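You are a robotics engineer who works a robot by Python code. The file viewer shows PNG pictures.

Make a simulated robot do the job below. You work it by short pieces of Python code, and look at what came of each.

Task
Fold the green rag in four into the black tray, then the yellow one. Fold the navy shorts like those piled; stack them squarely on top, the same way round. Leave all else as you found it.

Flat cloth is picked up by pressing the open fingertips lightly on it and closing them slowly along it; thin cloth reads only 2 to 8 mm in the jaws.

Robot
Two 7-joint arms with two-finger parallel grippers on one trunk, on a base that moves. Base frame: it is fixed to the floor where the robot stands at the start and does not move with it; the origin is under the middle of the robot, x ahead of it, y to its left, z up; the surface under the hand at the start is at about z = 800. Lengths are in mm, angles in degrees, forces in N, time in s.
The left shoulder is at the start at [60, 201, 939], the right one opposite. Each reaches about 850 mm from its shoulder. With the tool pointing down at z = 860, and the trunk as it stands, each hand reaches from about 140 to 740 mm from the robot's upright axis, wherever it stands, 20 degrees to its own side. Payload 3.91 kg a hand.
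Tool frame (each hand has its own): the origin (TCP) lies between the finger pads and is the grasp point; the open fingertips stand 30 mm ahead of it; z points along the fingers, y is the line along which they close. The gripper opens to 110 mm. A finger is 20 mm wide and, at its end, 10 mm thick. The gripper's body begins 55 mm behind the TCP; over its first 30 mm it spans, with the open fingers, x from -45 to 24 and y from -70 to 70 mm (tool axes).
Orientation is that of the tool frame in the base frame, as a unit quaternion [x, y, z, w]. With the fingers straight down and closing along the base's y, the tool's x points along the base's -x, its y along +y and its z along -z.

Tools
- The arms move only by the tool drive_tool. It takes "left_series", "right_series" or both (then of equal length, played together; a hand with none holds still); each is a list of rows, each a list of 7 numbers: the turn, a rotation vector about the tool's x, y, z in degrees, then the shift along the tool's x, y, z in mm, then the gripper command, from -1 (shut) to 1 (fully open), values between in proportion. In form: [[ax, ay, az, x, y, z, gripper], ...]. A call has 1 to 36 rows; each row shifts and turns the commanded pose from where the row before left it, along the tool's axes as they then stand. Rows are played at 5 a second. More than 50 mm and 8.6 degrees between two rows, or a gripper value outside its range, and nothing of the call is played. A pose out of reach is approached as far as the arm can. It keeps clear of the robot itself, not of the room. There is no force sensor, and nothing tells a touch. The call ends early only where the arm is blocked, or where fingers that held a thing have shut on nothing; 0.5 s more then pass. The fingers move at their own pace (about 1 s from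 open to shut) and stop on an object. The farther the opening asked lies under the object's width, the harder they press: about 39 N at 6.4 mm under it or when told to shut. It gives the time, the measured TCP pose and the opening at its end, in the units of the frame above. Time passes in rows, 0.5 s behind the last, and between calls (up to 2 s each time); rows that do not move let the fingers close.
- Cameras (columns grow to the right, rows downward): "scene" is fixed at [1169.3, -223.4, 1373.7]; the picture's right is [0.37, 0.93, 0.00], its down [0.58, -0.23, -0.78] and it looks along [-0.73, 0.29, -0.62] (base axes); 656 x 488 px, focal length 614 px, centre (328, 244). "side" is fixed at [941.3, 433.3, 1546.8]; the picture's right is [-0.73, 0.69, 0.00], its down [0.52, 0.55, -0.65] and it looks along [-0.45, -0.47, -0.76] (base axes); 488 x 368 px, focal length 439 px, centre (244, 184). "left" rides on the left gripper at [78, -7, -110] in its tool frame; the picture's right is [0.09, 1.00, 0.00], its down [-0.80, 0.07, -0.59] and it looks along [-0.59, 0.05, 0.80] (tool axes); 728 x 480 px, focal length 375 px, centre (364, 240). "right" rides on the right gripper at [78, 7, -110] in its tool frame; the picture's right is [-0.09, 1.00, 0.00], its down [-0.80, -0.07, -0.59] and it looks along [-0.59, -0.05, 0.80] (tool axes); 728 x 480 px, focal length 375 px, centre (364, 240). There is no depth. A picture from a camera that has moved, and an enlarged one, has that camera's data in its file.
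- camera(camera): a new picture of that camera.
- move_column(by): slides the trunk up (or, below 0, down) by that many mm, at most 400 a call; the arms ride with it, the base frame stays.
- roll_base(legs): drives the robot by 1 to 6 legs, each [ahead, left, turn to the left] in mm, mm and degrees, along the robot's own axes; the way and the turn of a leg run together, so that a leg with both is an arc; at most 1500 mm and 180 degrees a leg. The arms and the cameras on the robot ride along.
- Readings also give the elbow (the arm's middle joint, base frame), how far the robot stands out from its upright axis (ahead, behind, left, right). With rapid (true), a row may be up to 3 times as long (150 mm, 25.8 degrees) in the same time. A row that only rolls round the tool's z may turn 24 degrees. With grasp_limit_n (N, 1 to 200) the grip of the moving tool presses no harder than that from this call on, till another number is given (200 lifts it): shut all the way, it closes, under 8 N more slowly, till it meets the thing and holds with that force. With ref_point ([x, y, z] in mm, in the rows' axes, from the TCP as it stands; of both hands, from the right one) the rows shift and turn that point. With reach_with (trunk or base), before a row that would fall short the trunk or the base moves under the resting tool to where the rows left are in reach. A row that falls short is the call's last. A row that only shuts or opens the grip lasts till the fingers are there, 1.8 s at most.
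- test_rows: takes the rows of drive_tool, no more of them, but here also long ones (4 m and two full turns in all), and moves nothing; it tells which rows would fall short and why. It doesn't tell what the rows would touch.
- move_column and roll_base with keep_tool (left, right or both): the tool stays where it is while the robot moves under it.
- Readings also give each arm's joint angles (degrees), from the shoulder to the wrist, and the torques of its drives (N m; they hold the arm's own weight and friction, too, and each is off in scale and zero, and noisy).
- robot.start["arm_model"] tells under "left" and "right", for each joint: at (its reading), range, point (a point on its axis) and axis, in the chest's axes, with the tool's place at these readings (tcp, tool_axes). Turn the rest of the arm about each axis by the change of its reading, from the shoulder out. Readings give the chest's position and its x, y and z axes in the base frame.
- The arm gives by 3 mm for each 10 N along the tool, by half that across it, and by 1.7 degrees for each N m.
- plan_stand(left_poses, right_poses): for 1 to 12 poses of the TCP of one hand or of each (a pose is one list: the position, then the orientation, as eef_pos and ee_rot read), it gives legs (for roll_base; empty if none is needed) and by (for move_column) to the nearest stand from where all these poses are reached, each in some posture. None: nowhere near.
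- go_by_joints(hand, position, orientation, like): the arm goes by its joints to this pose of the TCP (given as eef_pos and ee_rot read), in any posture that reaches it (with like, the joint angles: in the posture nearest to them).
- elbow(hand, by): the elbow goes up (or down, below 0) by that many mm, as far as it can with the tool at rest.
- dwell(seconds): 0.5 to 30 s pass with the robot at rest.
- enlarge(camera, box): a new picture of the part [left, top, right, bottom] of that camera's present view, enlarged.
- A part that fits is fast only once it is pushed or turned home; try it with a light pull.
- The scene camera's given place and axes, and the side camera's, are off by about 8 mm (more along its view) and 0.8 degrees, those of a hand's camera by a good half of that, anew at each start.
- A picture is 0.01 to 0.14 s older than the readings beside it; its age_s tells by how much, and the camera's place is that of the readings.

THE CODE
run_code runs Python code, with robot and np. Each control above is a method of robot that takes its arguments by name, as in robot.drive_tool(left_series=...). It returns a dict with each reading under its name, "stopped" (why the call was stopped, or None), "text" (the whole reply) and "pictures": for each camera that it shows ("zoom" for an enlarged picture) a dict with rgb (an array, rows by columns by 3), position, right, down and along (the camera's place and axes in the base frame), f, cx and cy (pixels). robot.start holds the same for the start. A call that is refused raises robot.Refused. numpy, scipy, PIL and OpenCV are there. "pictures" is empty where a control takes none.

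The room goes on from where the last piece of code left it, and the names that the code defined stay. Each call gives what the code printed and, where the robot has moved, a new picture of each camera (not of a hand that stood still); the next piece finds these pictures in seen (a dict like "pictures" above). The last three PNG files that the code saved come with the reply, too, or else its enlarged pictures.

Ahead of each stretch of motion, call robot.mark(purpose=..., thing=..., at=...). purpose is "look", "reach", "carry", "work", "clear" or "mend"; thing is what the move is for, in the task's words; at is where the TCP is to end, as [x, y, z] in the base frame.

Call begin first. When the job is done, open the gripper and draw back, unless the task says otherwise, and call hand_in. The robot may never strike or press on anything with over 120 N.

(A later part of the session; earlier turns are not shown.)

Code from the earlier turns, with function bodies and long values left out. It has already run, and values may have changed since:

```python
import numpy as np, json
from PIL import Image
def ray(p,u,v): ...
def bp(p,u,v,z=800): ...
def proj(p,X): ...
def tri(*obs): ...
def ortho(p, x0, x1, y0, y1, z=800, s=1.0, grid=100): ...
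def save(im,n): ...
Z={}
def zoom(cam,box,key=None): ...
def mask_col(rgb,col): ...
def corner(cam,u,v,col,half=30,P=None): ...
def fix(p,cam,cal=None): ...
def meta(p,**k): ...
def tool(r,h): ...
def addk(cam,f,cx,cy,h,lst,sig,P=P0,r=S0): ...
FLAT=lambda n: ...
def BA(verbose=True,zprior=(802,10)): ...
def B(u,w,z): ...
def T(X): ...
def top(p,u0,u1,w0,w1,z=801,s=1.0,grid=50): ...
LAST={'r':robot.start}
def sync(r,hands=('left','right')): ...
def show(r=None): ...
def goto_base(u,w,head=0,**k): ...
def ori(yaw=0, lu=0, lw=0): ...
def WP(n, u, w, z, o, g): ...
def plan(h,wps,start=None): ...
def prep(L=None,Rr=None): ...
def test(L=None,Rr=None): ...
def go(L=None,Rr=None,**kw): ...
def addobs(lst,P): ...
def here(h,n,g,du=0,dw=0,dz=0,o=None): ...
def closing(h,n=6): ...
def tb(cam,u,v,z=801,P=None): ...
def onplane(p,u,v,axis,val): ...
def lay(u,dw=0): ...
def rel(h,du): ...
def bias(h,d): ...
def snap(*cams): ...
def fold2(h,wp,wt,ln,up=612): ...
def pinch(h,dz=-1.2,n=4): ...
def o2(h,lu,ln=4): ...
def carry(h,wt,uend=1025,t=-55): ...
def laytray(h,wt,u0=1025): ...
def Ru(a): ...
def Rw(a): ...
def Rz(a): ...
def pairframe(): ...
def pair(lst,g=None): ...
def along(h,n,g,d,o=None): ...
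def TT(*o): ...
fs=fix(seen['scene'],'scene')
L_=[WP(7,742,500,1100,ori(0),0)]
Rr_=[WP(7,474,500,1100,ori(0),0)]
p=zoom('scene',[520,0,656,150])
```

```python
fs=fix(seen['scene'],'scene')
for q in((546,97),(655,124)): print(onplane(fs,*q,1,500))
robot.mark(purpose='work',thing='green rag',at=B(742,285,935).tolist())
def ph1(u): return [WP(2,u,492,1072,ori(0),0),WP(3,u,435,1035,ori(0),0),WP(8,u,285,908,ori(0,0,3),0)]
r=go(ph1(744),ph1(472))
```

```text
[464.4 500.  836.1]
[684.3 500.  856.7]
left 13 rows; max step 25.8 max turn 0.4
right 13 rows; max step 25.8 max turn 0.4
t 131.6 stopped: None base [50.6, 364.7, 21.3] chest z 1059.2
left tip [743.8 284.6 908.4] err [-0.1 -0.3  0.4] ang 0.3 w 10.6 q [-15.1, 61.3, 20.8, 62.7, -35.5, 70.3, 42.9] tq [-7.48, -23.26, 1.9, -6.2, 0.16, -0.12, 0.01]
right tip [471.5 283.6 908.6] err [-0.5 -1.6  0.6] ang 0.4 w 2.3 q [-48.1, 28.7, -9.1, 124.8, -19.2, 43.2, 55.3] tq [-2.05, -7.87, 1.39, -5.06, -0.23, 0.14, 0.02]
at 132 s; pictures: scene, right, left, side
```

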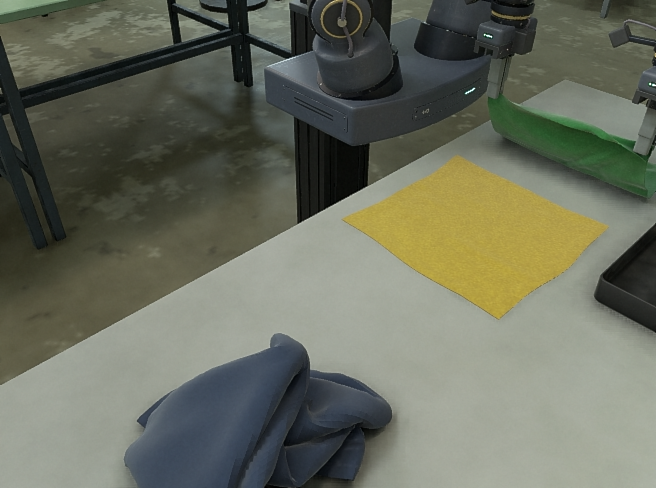

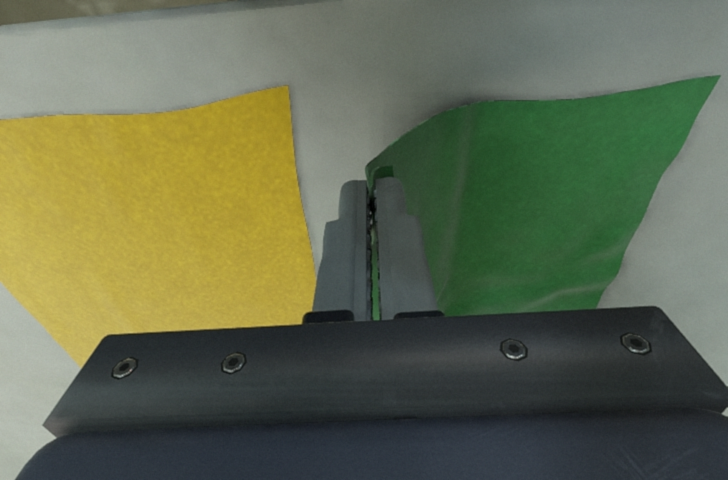

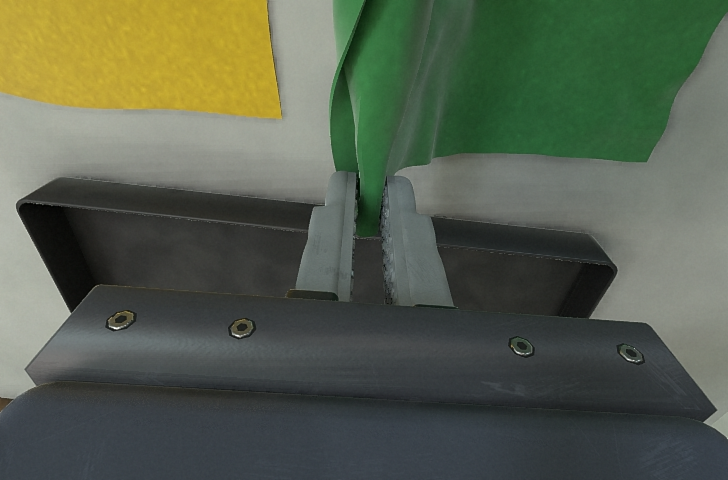

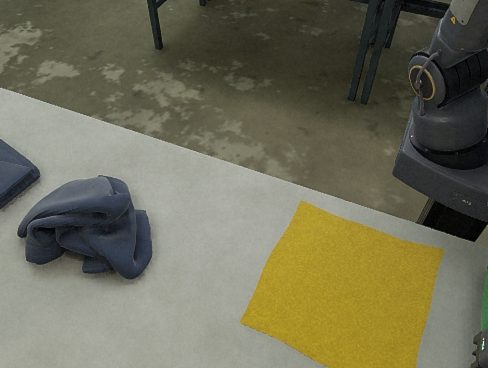

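```python
P17=dict(seen)
print('near',tb('right',720,75),'far',tb('left',647,162))
p=zoom('scene',[476,70,656,205]);save(p['rgb'],'a.png')
save(np.hstack([top(fix(P17[c],c),420,820,240,520,z=801,s=1.8,grid=20) for c in('left','right')]),'b.png')
p=zoom('left',[290,60,480,260]);save(p['rgb'],'c.png')
```

```text
near [462.4 483.4 801. ] far [754.4 467.3 801. ]
at 132 s; pictures: a.png, b.png, c.png
```

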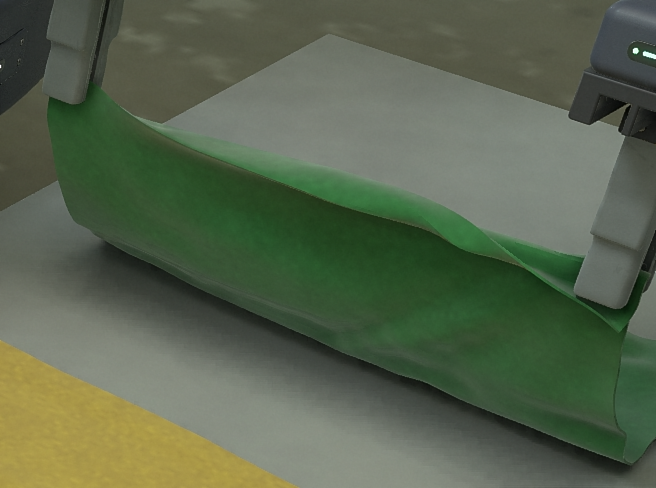

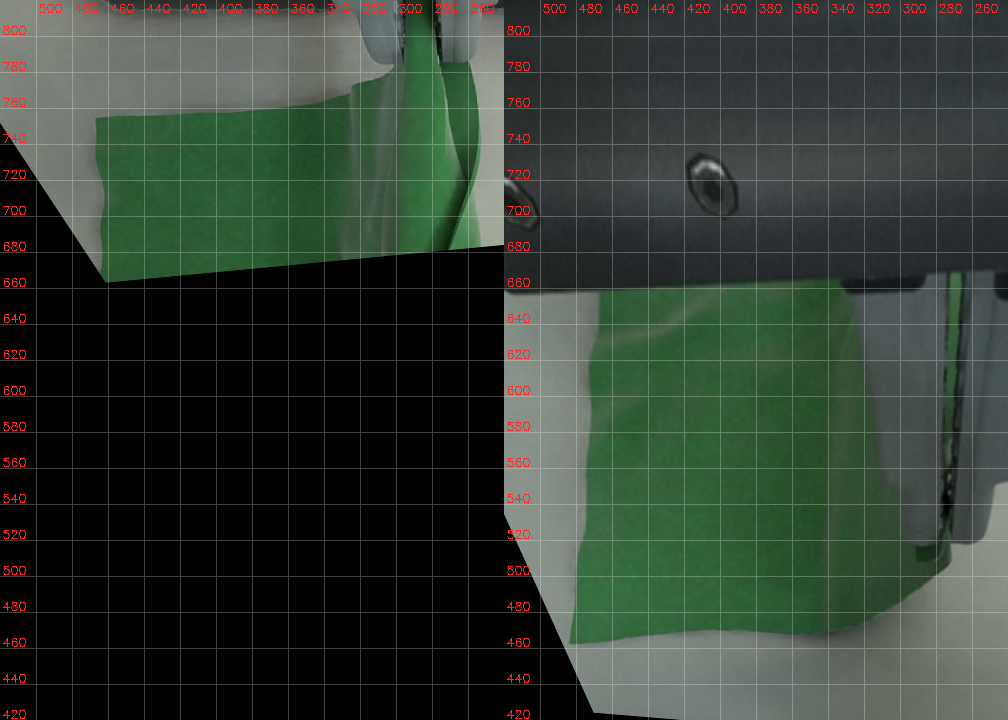

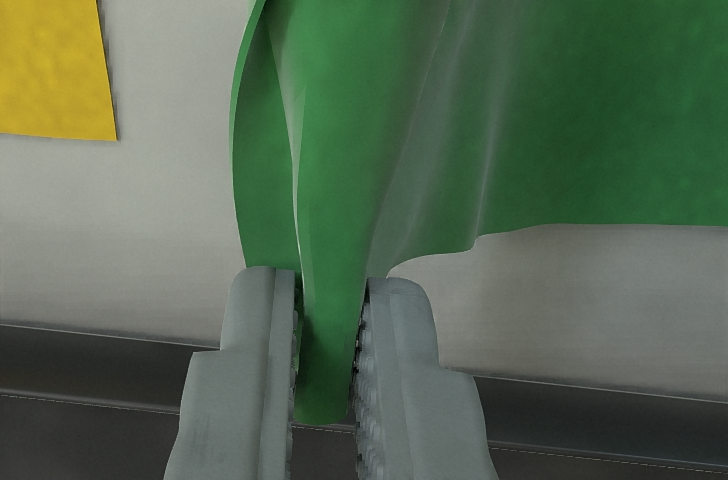

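```python
robot.mark(purpose='work',thing='green rag',at=B(742,428,840).tolist())
L_=[WP(3,743,330,897,ori(-1,0,8),0),WP(3,742,380,865,ori(-3,0,17),0),WP(4,741,414,814,ori(-4,0,27),0)]
Rr_=[WP(3,472,343,904,ori(-1,0,8),0),WP(3,472,403,872,ori(-3,0,17),0),WP(4,472,444,814,ori(-4,0,27),0)]
r=go(L_,Rr_)
p=zoom('scene',[476,70,656,205]);save(p['rgb'],'a.png')
```

```text
left 10 rows; max step 22.9 max turn 3.1
right 10 rows; max step 26.2 max turn 3.1
t 134.1 stopped: None base [50.6, 364.7, 21.3] chest z 1059.0
left tip [740.6 413.7 814.4] err [-0.5 -0.2  0.4] ang 0.1 w 10.6 q [20.7, 60.4, 32.4, 79.9, -28.7, 47.8, 13.0] tq [-7.55, -22.92, 3.09, -3.76, 0.38, -0.23, 0.07]
right tip [471.1 443.8 814.5] err [-1.  -0.3  0.6] ang 0.4 w 2.3 q [-64.6, 72.4, -6.8, 82.8, -16.5, 67.5, 75.9] tq [-1.94, -16.62, 0.27, -5.03, -0.41, 0.52, 0.07]
at 134 s; pictures: scene, right, left, side, a.png
```

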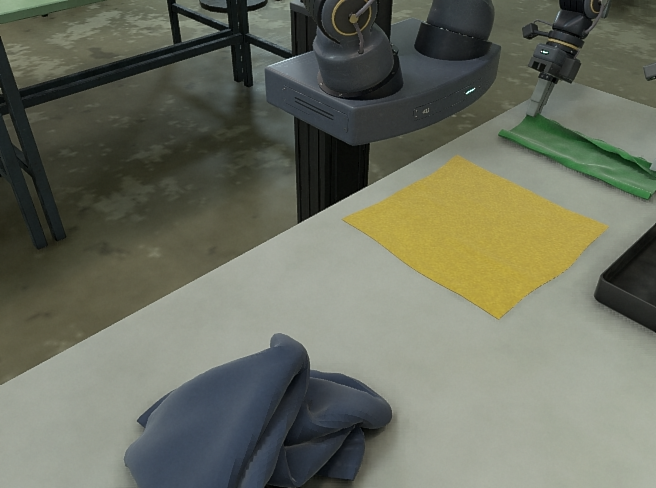

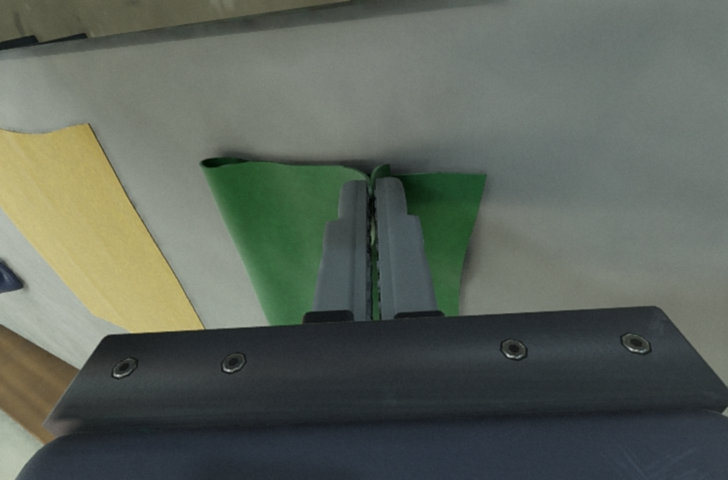

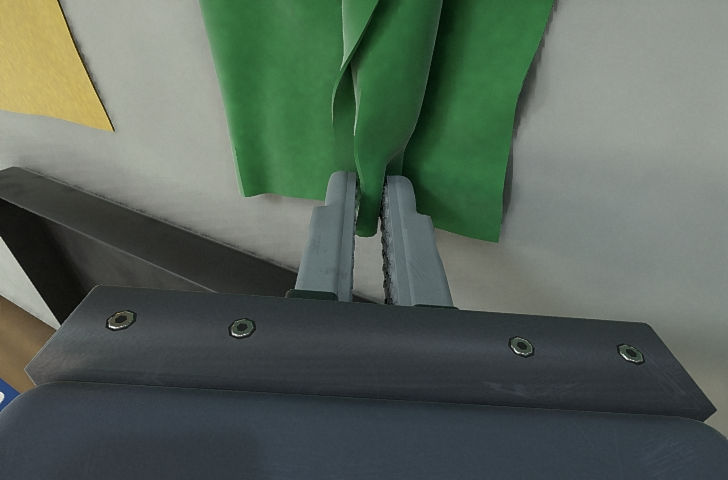

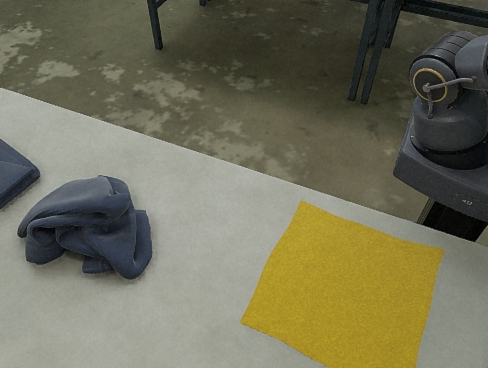

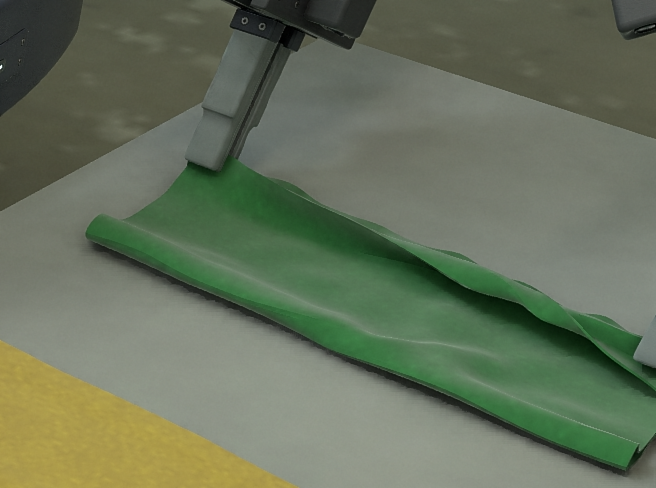

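```python
print('near corner',tb('right',487,175),'crease',tb('right',200,163,806),'far corner',tb('left',499,242),'crease',tb('left',243,197,806))
fs=fix(seen['scene'],'scene')
TT((fs,499.5,133),(fix(seen['right'],'right'),200,163))
p=zoom('left',[200,20,560,260]);save(p['rgb'],'a.png')
p=zoom('right',[180,120,520,330]);save(p['rgb'],'b.png')
```

```text
near corner [462.5 487.1 801. ] crease [467.4 331.5 806. ] far corner [754.1 468.2 801. ] crease [768.  332.4 806. ]
[464.4 339.8 811.6] [[-0.2, -0.1], [0.6, 0.6]]
at 134 s; pictures: a.png, b.png
```

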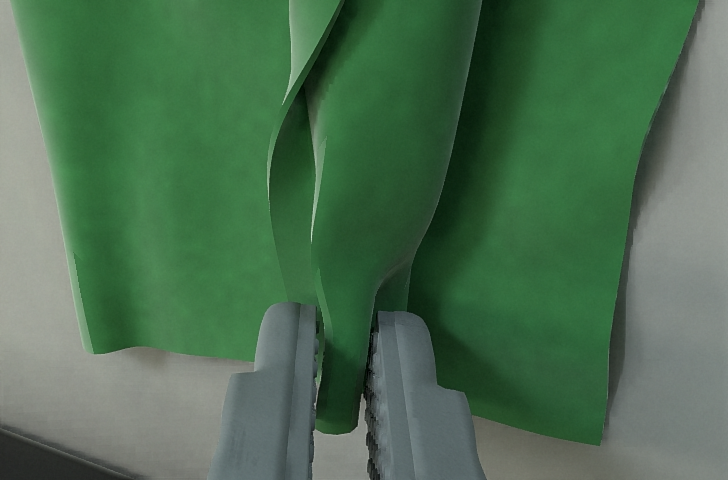

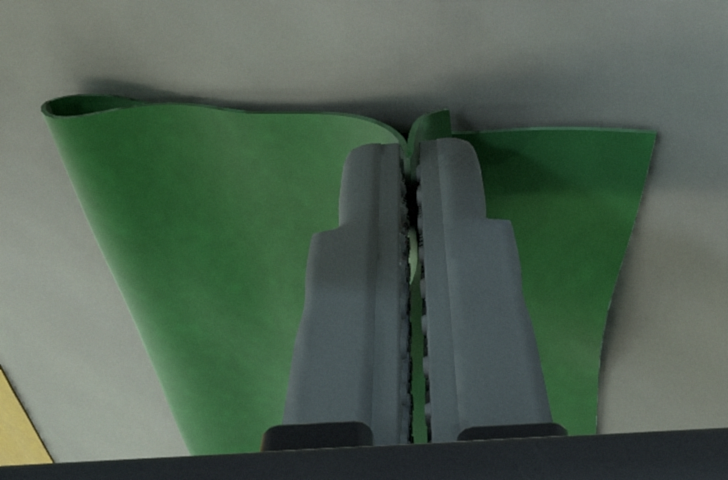

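```python
fs=fix(P17['scene'],'scene')
print('E tip',[onplane(fs,647.3,161.8,1,w) for w in(270,278,284)])
fl=fix(seen['left'],'left');e_,Rm=tool(LAST['r'],'left')
o,d=ray(fl,368,236);o=Rm.T@(o-e_);d=Rm.T@d
print('ridge end',[(o+d*(x-o[0])/d[0]).round(1) for x in(-8,-12,-16,-20)])
TT((fl,243,197),(fix(seen['scene'],'scene'),648.5,197))
p=zoom('scene',[596,140,656,205]);save(p['rgb'],'a.png')
Image.fromarray(P17['scene']['rgb'][120:205,600:656]).resize((560,850),Image.BICUBIC).save('b.png')
```

```text
E tip [array([758.9, 270. , 901.5]), array([756.6, 278. , 897.3]), array([754.9, 284. , 894.2])]
ridge end [array([-8. ,  0.9, 11.8]), array([-12. ,   1.3,  17.5]), array([-16. ,   1.7,  23.2]), array([-20. ,   2.1,  28.9])]
[763.4 336.  809.4] [[-0.8, -3.1], [1.2, -0.0]]
at 134 s; pictures: a.png, b.png
```

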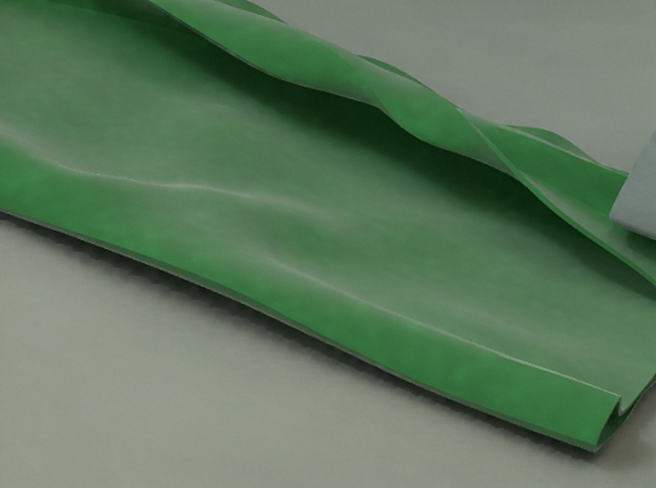

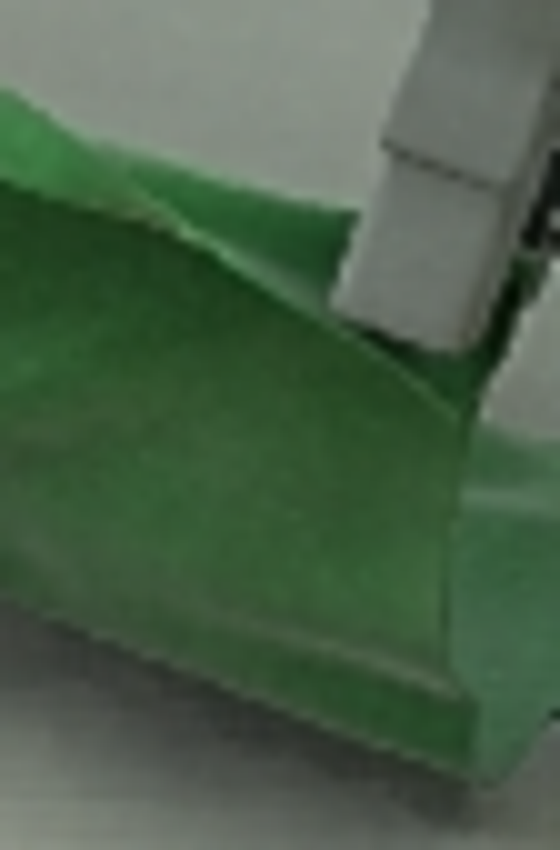

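```python
robot.mark(purpose='clear',thing='green rag',at=B(720,450,930).tolist())
def relw(h,du,s): return [here(h,2,26,dz=4,dw=2*s),here(h,3,40,dw=22*s,dz=28),here(h,4,70,du=du,dw=15*s,dz=95,o=ori(0,0,10*s))]
r=go(relw('left',10,1),relw('right',20,1),grasp_limit_n=200)
p=zoom('scene',[476,70,656,205]);save(p['rgb'],'a.png')
```

```text
left 9 rows; max step 22.4 max turn 4.4
right 9 rows; max step 23.3 max turn 4.4
t 137.2 stopped: None base [50.6, 364.7, 21.3] chest z 1058.2
left tip [750.2 428.4 909.1] err [-0.7 -0.6  0.1] ang 0.2 w 69.9 q [6.6, 50.4, 26.5, 74.5, -33.5, 64.7, 28.0] tq [-7.61, -21.77, 2.18, -5.35, 0.2, -0.23, 0.06]
right tip [491.5 458.4 909.7] err [-0.6 -0.4  0.7] ang 0.4 w 69.5 q [-59.7, 54.1, -3.4, 89.4, -15.1, 63.1, 66.6] tq [-2.08, -13.79, 0.99, -6.16, -0.25, 0.17, 0.05]
at 137 s; pictures: scene, right, left, side, a.png
```

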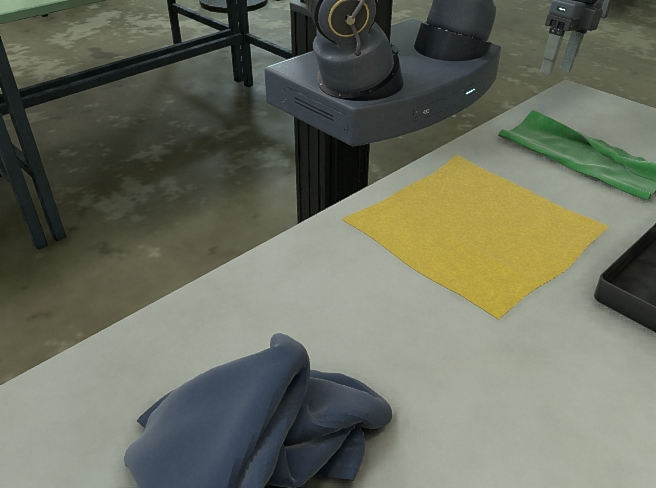

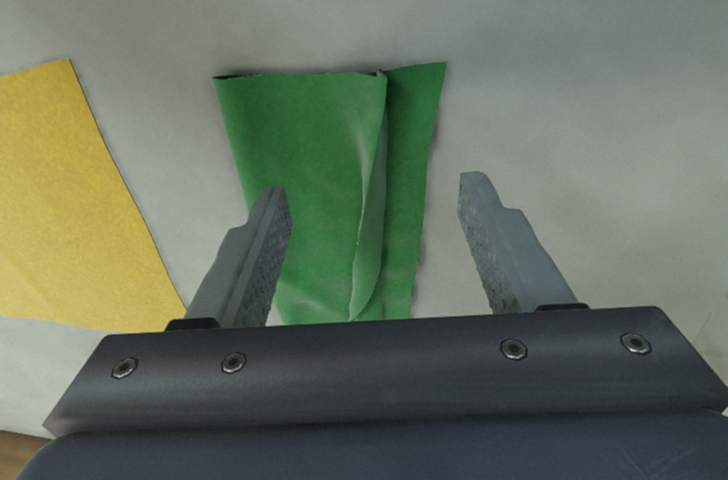

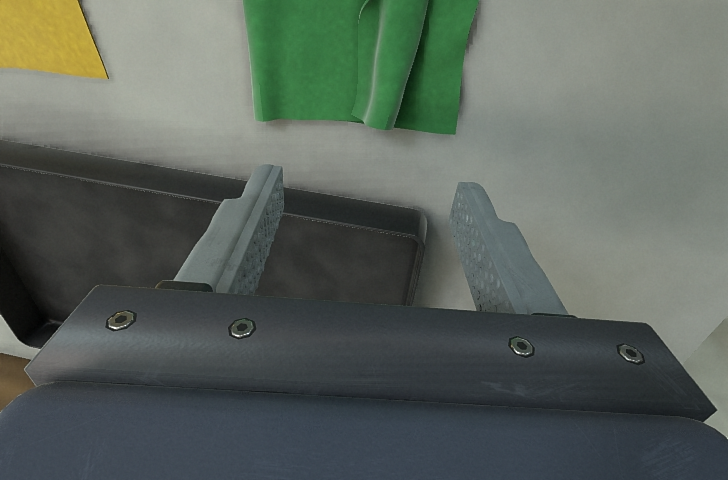

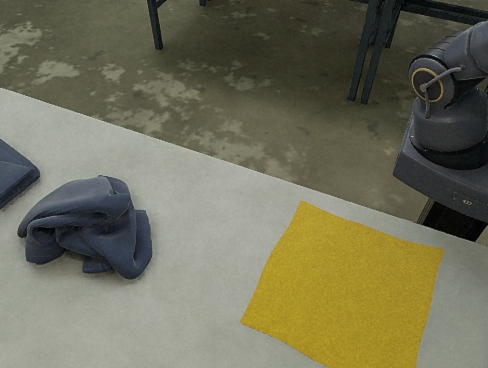

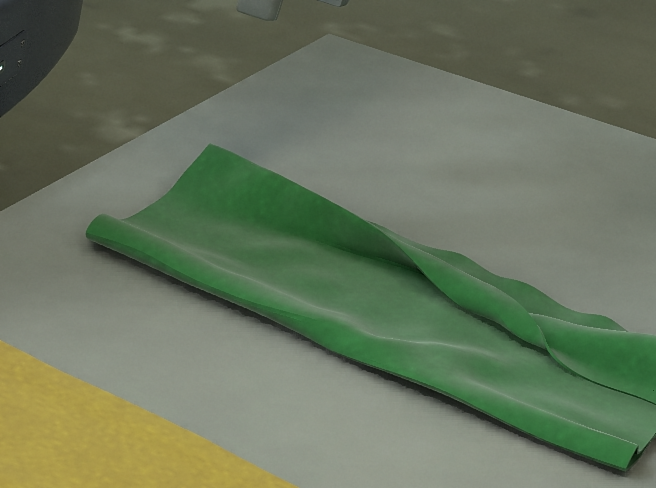

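```python
P18=dict(seen)
p=zoom('scene',[570,125,656,205]);save(p['rgb'],'a.png');Z['s18']=p;print(p['f'],p['cx'],p['cy'])
p=zoom('left',[240,0,480,150]);save(p['rgb'],'b.png');Z['l18']=p;print(p['f'],p['cx'],p['cy'])
save(np.hstack([top(fix(P18[c],c),430,790,300,520,z=806,s=2.2,grid=20) for c in('left','right','scene')]),'c.png')
```

```text
3746.2 -1344.8 725.9
1137.1 376.1 728.0
at 137 s; pictures: a.png, b.png, c.png
```

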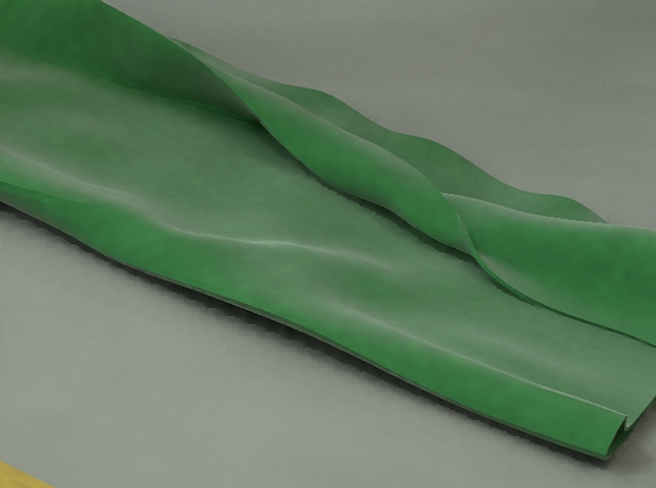

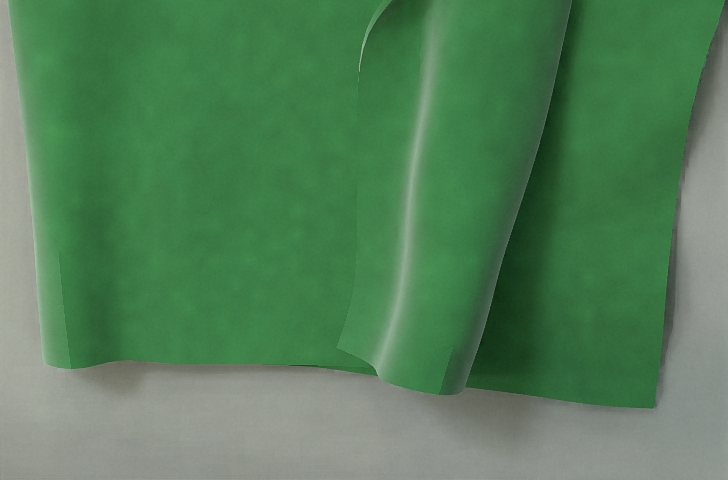

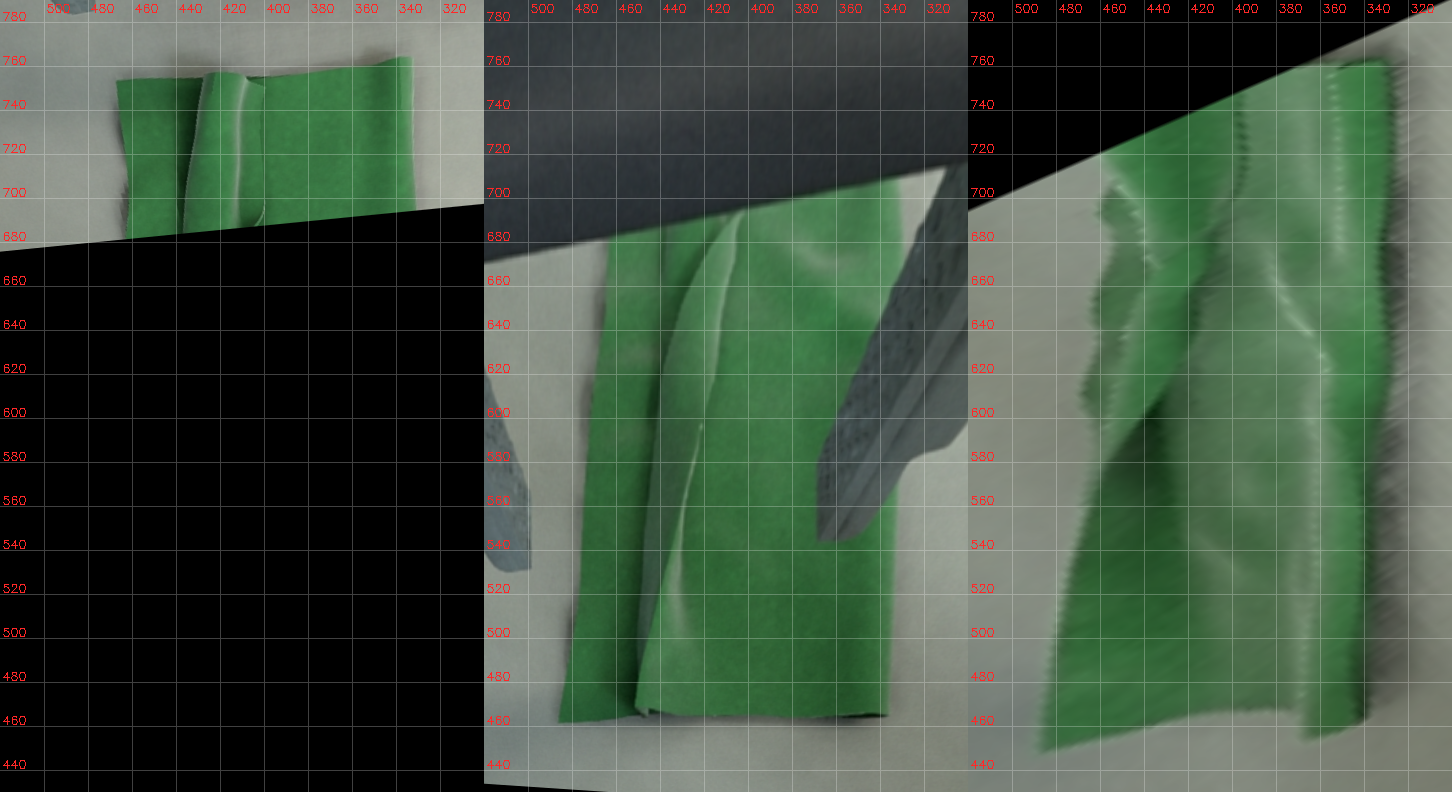

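```python
p=zoom('right',[330,45,460,135]);save(p['rgb'],'a.png');Z['r18']=p;print(p['f'],p['cx'],p['cy'])
p=zoom('scene',[495,95,585,160]);save(p['rgb'],'b.png');Z['s18b']=p;print(p['f'],p['cx'],p['cy'])
p=zoom('right',[300,100,460,330]);save(p['rgb'],'c.png')
```

```text
1999.4 198.7 1040.0
4476.3 -1217.2 1093.2
at 137 s; pictures: a.png, b.png, c.png
```

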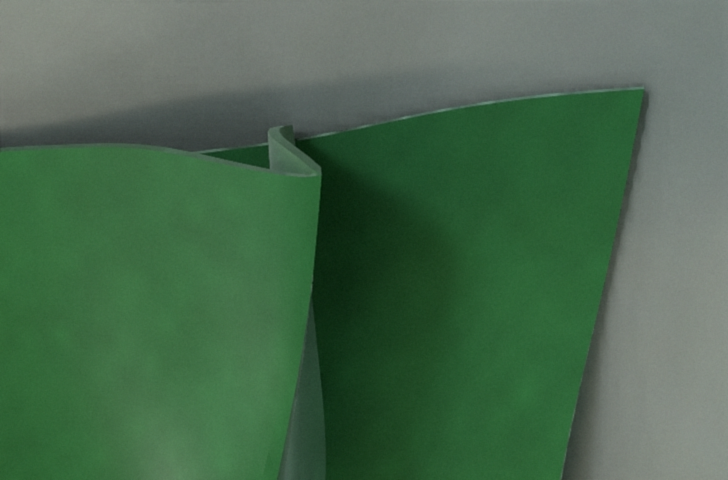

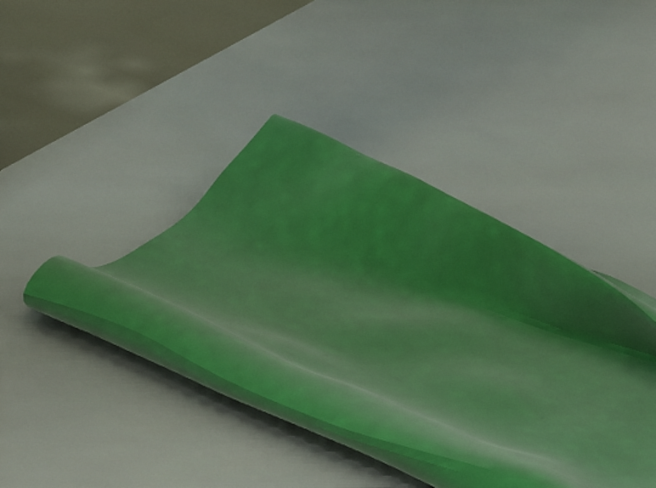

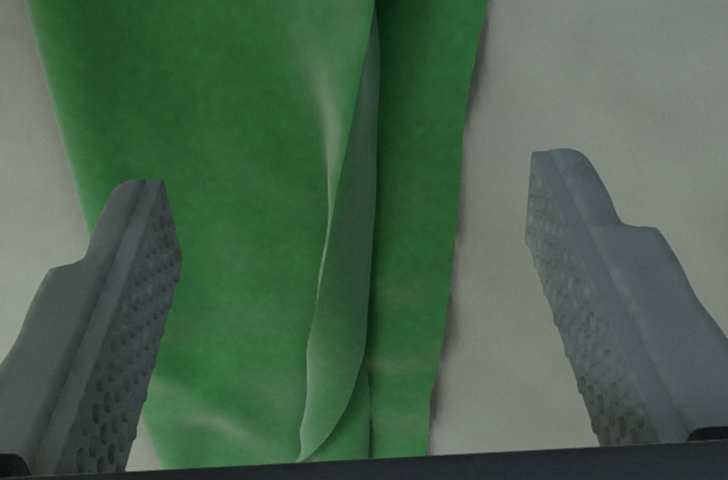

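```python
fr=fix(Z['r18'],'right');fs=fix(Z['s18b'],'scene')
TT((fr,321,172),(fs,275,115))
for q in((270,135),(293,128),(200,150),(645,88)): print(q,[onplane(fr,*q,2,z) for z in(803,808)])
fl=fix(Z['l18'],'left')
for q in((337,348),(378,370),(465,385),(356,200),(360,70),(412,200)): print(q,[onplane(fl,*q,2,z) for z in(805,810,820)])
```

```text
[464.7 454.  822.8] [[0.7, 1.3], [-0.6, -0.0]]
(270, 135) [array([465.2, 445.4, 803. ]), array([464.1, 446.3, 808. ])]
(293, 128) [array([464.6, 448.1, 803. ]), array([463.5, 448.9, 808. ])]
(200, 150) [array([466.5, 437.2, 803. ]), array([465.4, 438.3, 808. ])]
(645, 88) [array([462.1, 486.8, 803. ]), array([461. , 486.8, 808. ])]
(337, 348) [array([751.1, 399.1, 805. ]), array([749.5, 400.1, 810. ]), array([746.4, 402. , 820. ])]
(378, 370) [array([754.5, 408.4, 805. ]), array([752.8, 409.2, 810. ]), array([749.5, 410.7, 820. ])]
(465, 385) [array([754.9, 427.5, 805. ]), array([753.2, 427.9, 810. ]), array([749.9, 428.6, 820. ])]
(356, 200) [array([721.4, 400.9, 805. ]), array([720.5, 401.8, 810. ]), array([718.5, 403.6, 820. ])]
(360, 70) [array([698.9, 399.8, 805. ]), array([698.4, 400.7, 810. ]), array([697.4, 402.6, 820. ])]
(412, 200) [array([720. , 412.1, 805. ]), array([719.1, 412.8, 810. ]), array([717.2, 414.1, 820. ])]
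at 137 s; pictures: none, as the robot has not moved
```

```python
robot.mark(purpose='mend',thing='green rag',at=B(742,395,830).tolist())
L_=[WP(6,742.5,395.5,830,ori(-2,0,-1.2),13),WP(3,742.5,395.5,812,ori(-2,0,-1.2),13),WP(3,742.5,395.5,808,ori(-2,0,-1.2),13),WP(3,742.5,395.5,800,ori(-2,0,-1.2),13)]
Rr_=[WP(6,475,445,835,ori(-3),30),WP(3,475,445,809,ori(-3),30),WP(3,475,443,808.5,ori(-3),8),WP(3,475,443,799.3,ori(-3),8)]
r=go(L_,Rr_)
p=zoom('right',[280,120,480,260]);save(p['rgb'],'a.png')
```

```text
left 15 rows; max step 19.9 max turn 1.9
right 15 rows; max step 15.6 max turn 1.7
t 140.7 stopped: None base [50.6, 364.7, 21.3] chest z 1058.6
left tip [742.1 394.1 802.7] err [-0.4 -1.3  2.7] ang 0.2 w 12.7 q [-2.9, 62.8, 17.4, 74.6, -44.3, 57.6, 39.1] tq [-6.66, -18.44, 0.88, -3.95, 0.16, 0.09, -0.04]
right tip [474.  442.3 802.3] err [-1.  -0.7  3. ] ang 0.2 w 8.0 q [-55.6, 60.0, -4.5, 104.4, -15.0, 32.6, 69.2] tq [-1.69, -12.08, 0.98, -4.14, -0.23, -0.04, -0.01]
at 141 s; pictures: scene, right, left, side, a.png
```

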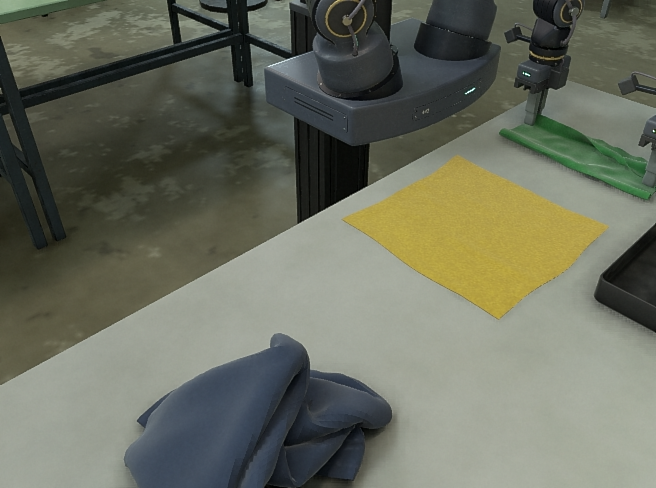

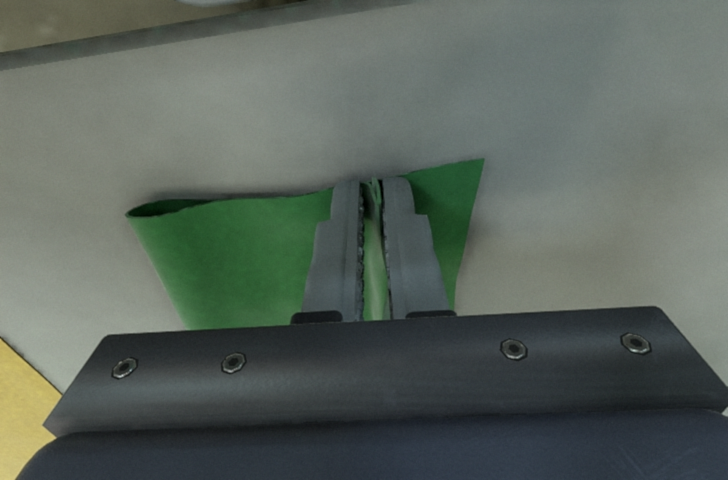

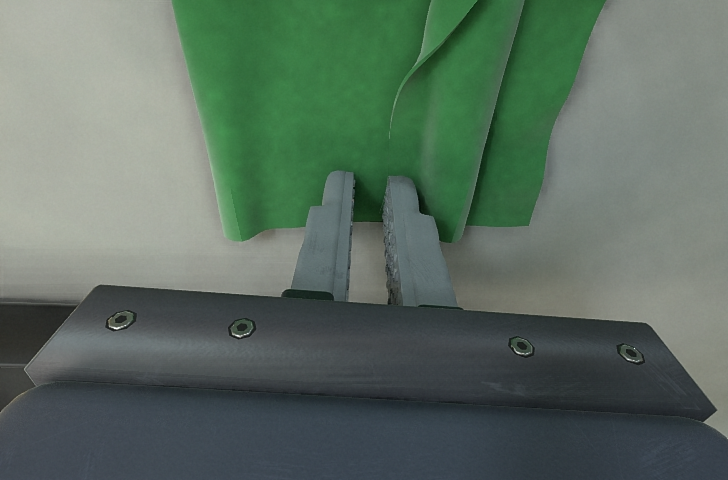

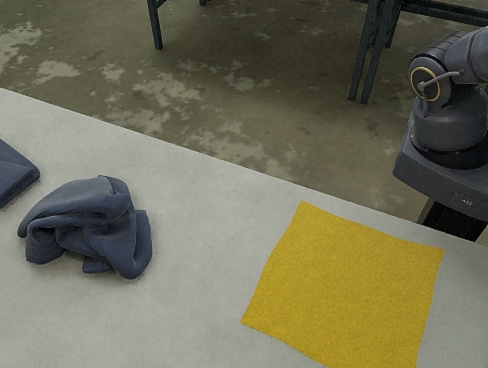

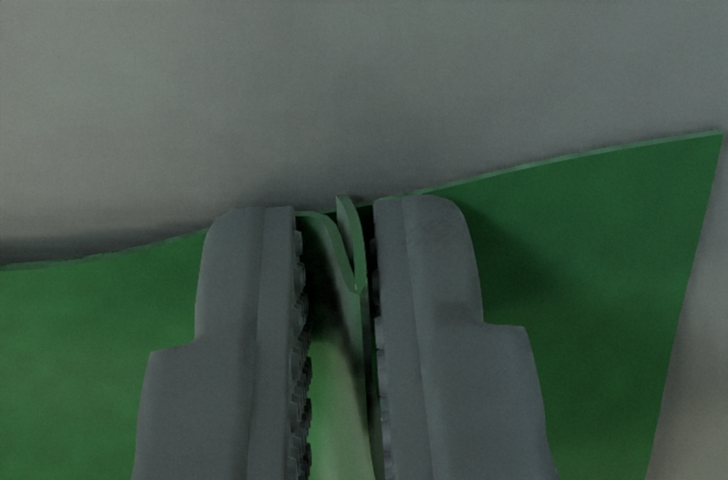

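```python
L_=[WP(1,742.5,395.5,800,ori(-2,0,-1.2),19),WP(9,743.5,424,800,ori(-2,0,-0.5),74),WP(1,743.5,426,800,ori(-2,0,-0.5),74)]
r=go(L_)
p=zoom('scene',[476,70,656,205]);save(p['rgb'],'a.png')
```

```text
left 11 rows; max step 4.3 max turn 0.1
t 143.4 stopped: None base [50.6, 364.7, 21.3] chest z 1058.4
left tip [743.2 423.6 802.7] err [-0.4 -2.5  2.7] ang 0.4 w 73.2 q [0.4, 60.7, 17.1, 76.7, -44.2, 56.1, 36.4] tq [-5.39, -19.66, 0.53, -3.55, -0.07, 0.18, -0.06]
right tip [474.  442.4 802.4] err [-0.9 -0.6  3.1] ang 0.2 w 8.0 q [-55.6, 60.0, -4.5, 104.3, -14.9, 32.7, 69.2] tq [-1.63, -11.83, 0.84, -3.82, -0.29, -0.16, 0.02]
at 143 s; pictures: scene, left, side, a.png
```

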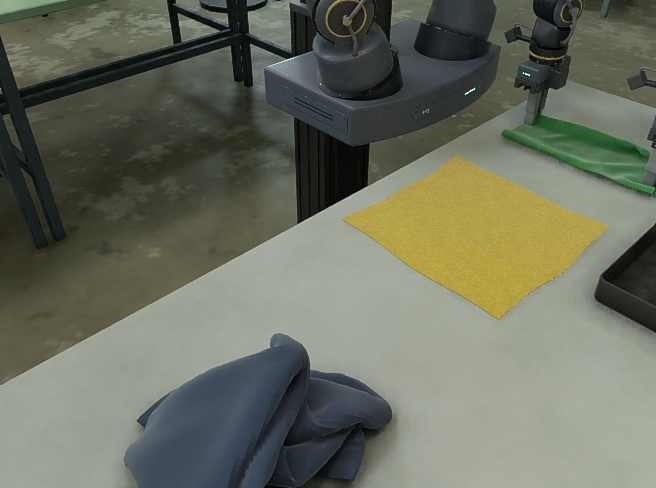

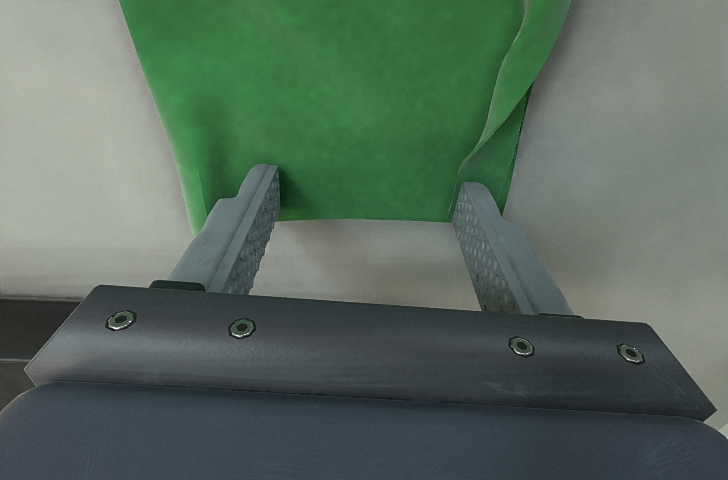

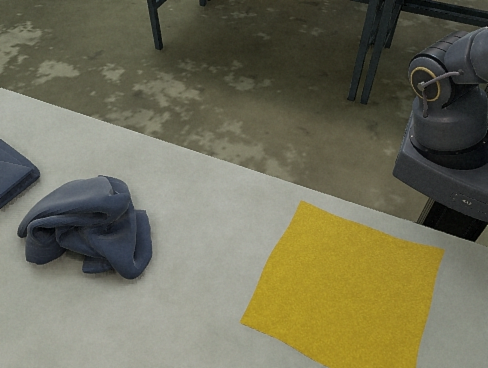

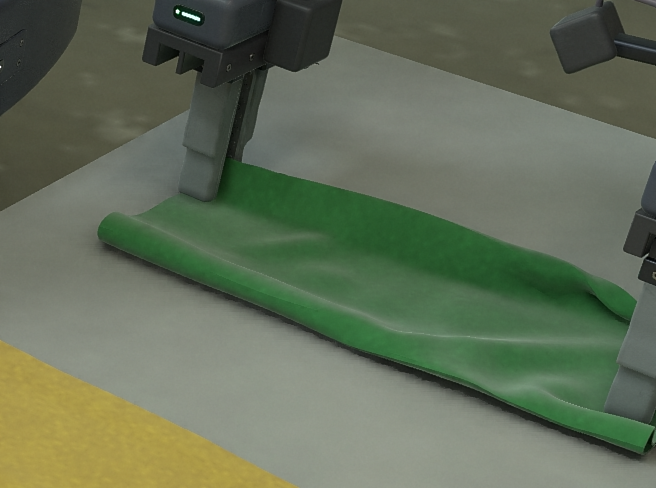

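```python
L_=[here('left',2,74,dz=22),WP(12,660,500,880,ori(-90),80)]
r=go(L_)
p=zoom('scene',[476,70,656,205]);save(p['rgb'],'a.png')
```

```text
left 14 rows; max step 16.7 max turn 7.3
t 146.6 stopped: None base [50.6, 364.7, 21.3] chest z 1059.0
left tip [659.  498.6 880.7] err [-1.  -1.3  0.7] ang 0.1 w 79.6 q [21.1, 42.5, 37.5, 99.4, -52.3, 61.4, -47.4] tq [-6.26, -18.0, 2.86, -4.57, 0.01, -0.02, 0.0]
right tip [474.1 442.6 802.3] err [-0.9 -0.4  3. ] ang 0.1 w 8.0 q [-55.6, 60.0, -4.5, 104.3, -15.0, 32.7, 69.2] tq [-2.08, -11.7, 1.01, -4.37, -0.23, -0.35, 0.04]
at 147 s; pictures: scene, left, side, a.png
```

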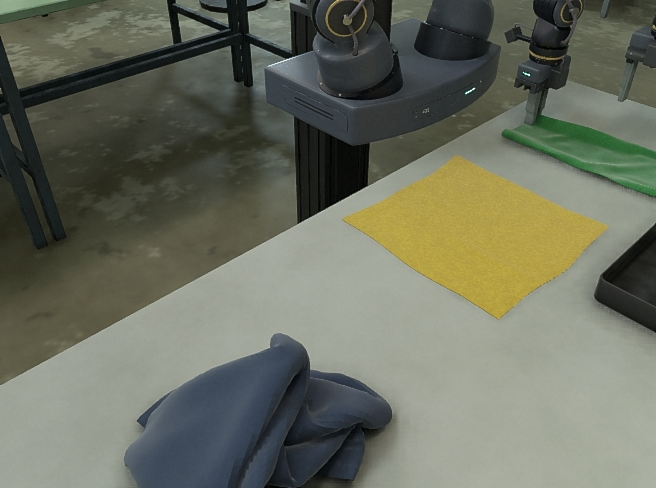

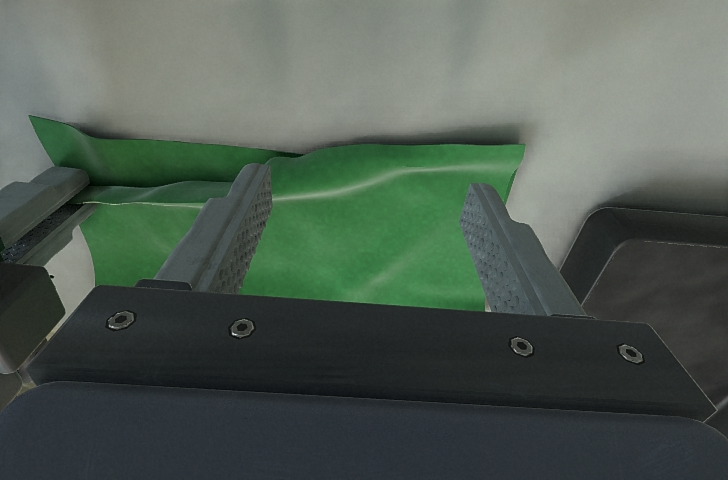

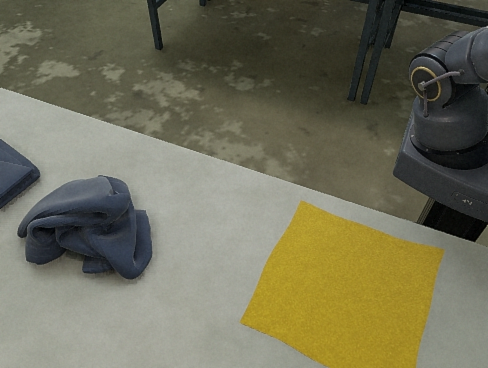

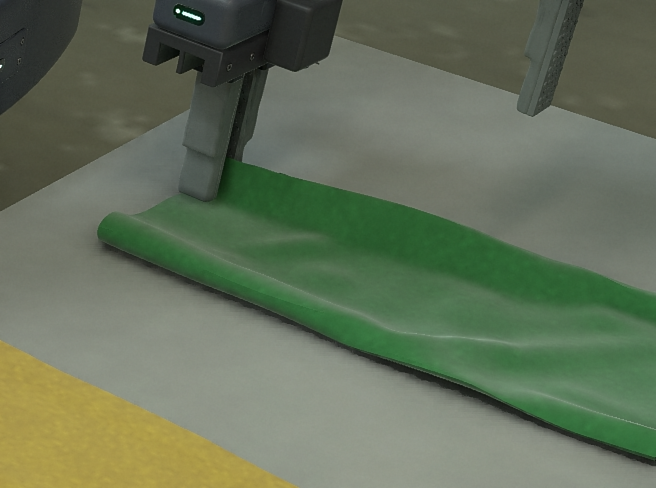

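```python
P19=dict(seen);P19.update(snap('right'))
p=zoom('left',[10,90,310,260]);save(p['rgb'],'a.png')
p=zoom('left',[250,90,560,260]);save(p['rgb'],'b.png')
save(np.hstack([top(fix(P19[c],c),430,790,300,520,z=805,s=2.2,grid=20) for c in('left','right','scene')]),'c.png')
```

```text
at 147 s; pictures: a.png, b.png, c.png
```

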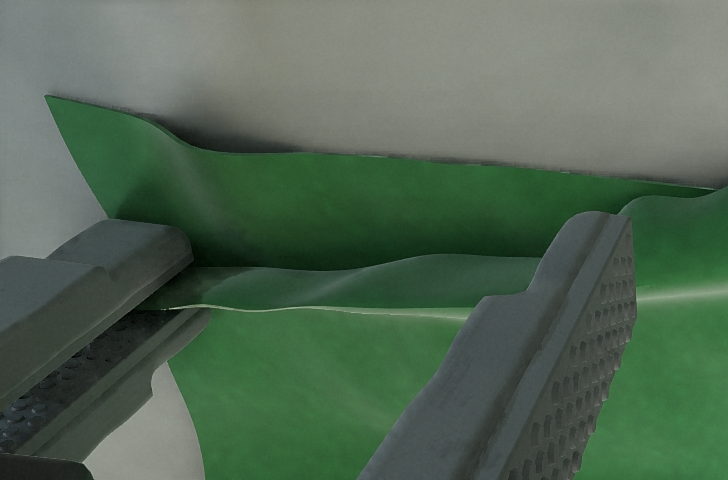

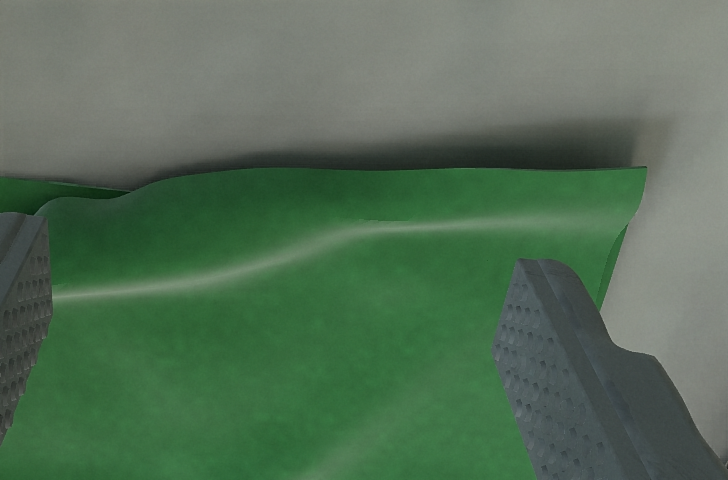

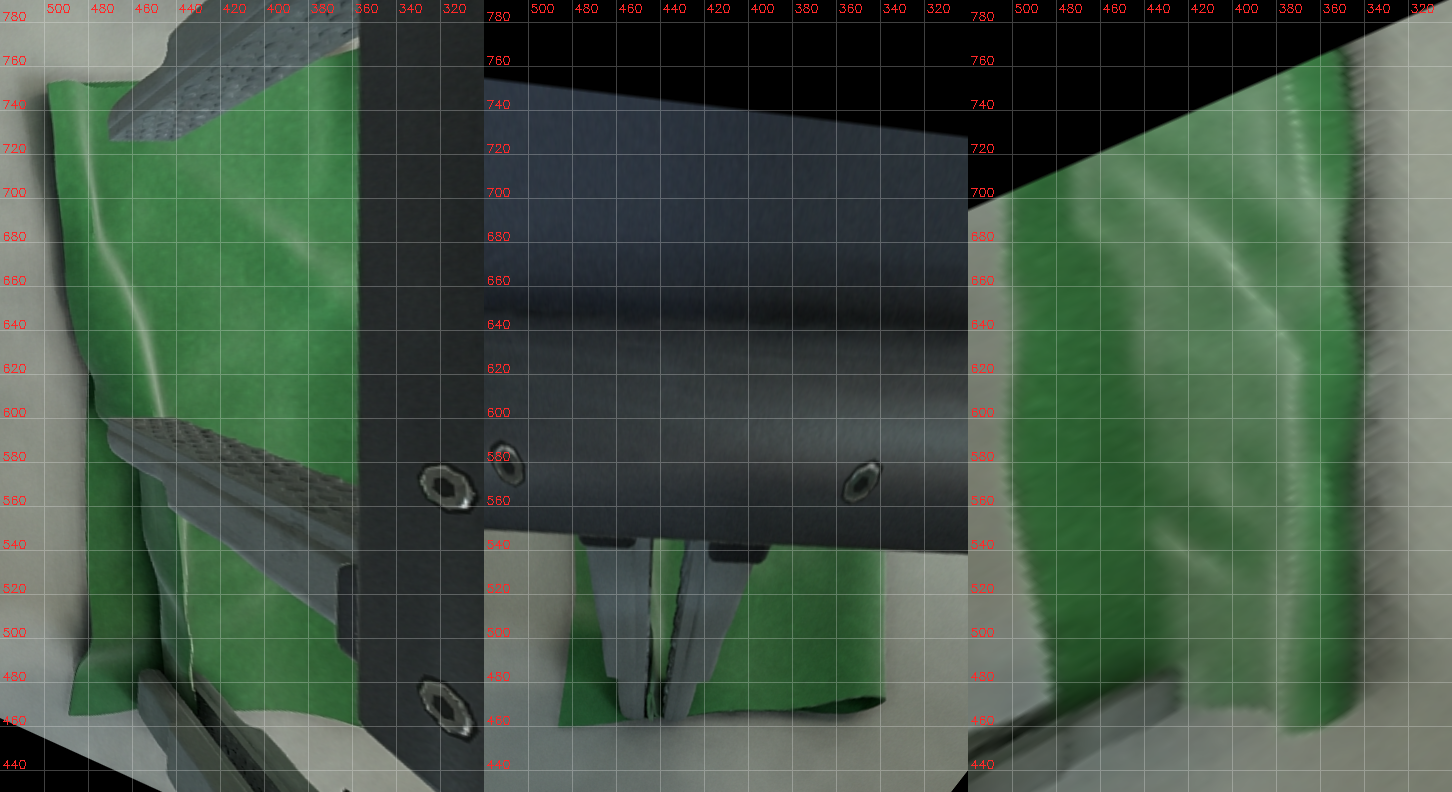

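```python
robot.mark(purpose='mend',thing='green rag',at=B(474,482,836).tolist())
O_=ori(-3)
Rr_=[WP(1,475,443,805,O_,8),WP(1,475,443,805,O_,0),WP(2,474,455,816,O_,0),WP(3,472.5,482,812,ori(-3,0,10),0),WP(1,472.5,483,807,ori(-3,0,12),0)]
r=go(None,Rr_)
P20=snap('left','right')
save(np.hstack([top(fix(P20[c],c),430,790,300,520,z=805,s=2.2,grid=20) for c in('left','right')]),'c.png')
```

```text
right 8 rows; max step 12.9 max turn 3.3
t 148.9 stopped: None base [50.6, 364.7, 21.3] chest z 1059.0
left tip [659.4 498.5 880.2] err [-0.6 -1.4  0.2] ang 0.4 w 79.6 q [21.0, 42.6, 37.4, 99.3, -52.3, 61.5, -47.2] tq [-6.14, -18.0, 2.77, -4.56, 0.11, -0.01, 0.03]
right tip [471.6 483.1 807.8] err [-0.9  0.1  0.8] ang 0.1 w 2.7 q [-62.6, 68.8, -5.2, 86.9, -13.5, 53.2, 73.2] tq [-1.81, -16.41, 0.97, -4.9, -0.28, 0.21, 0.02]
at 149 s; pictures: scene, right, side, c.png
```

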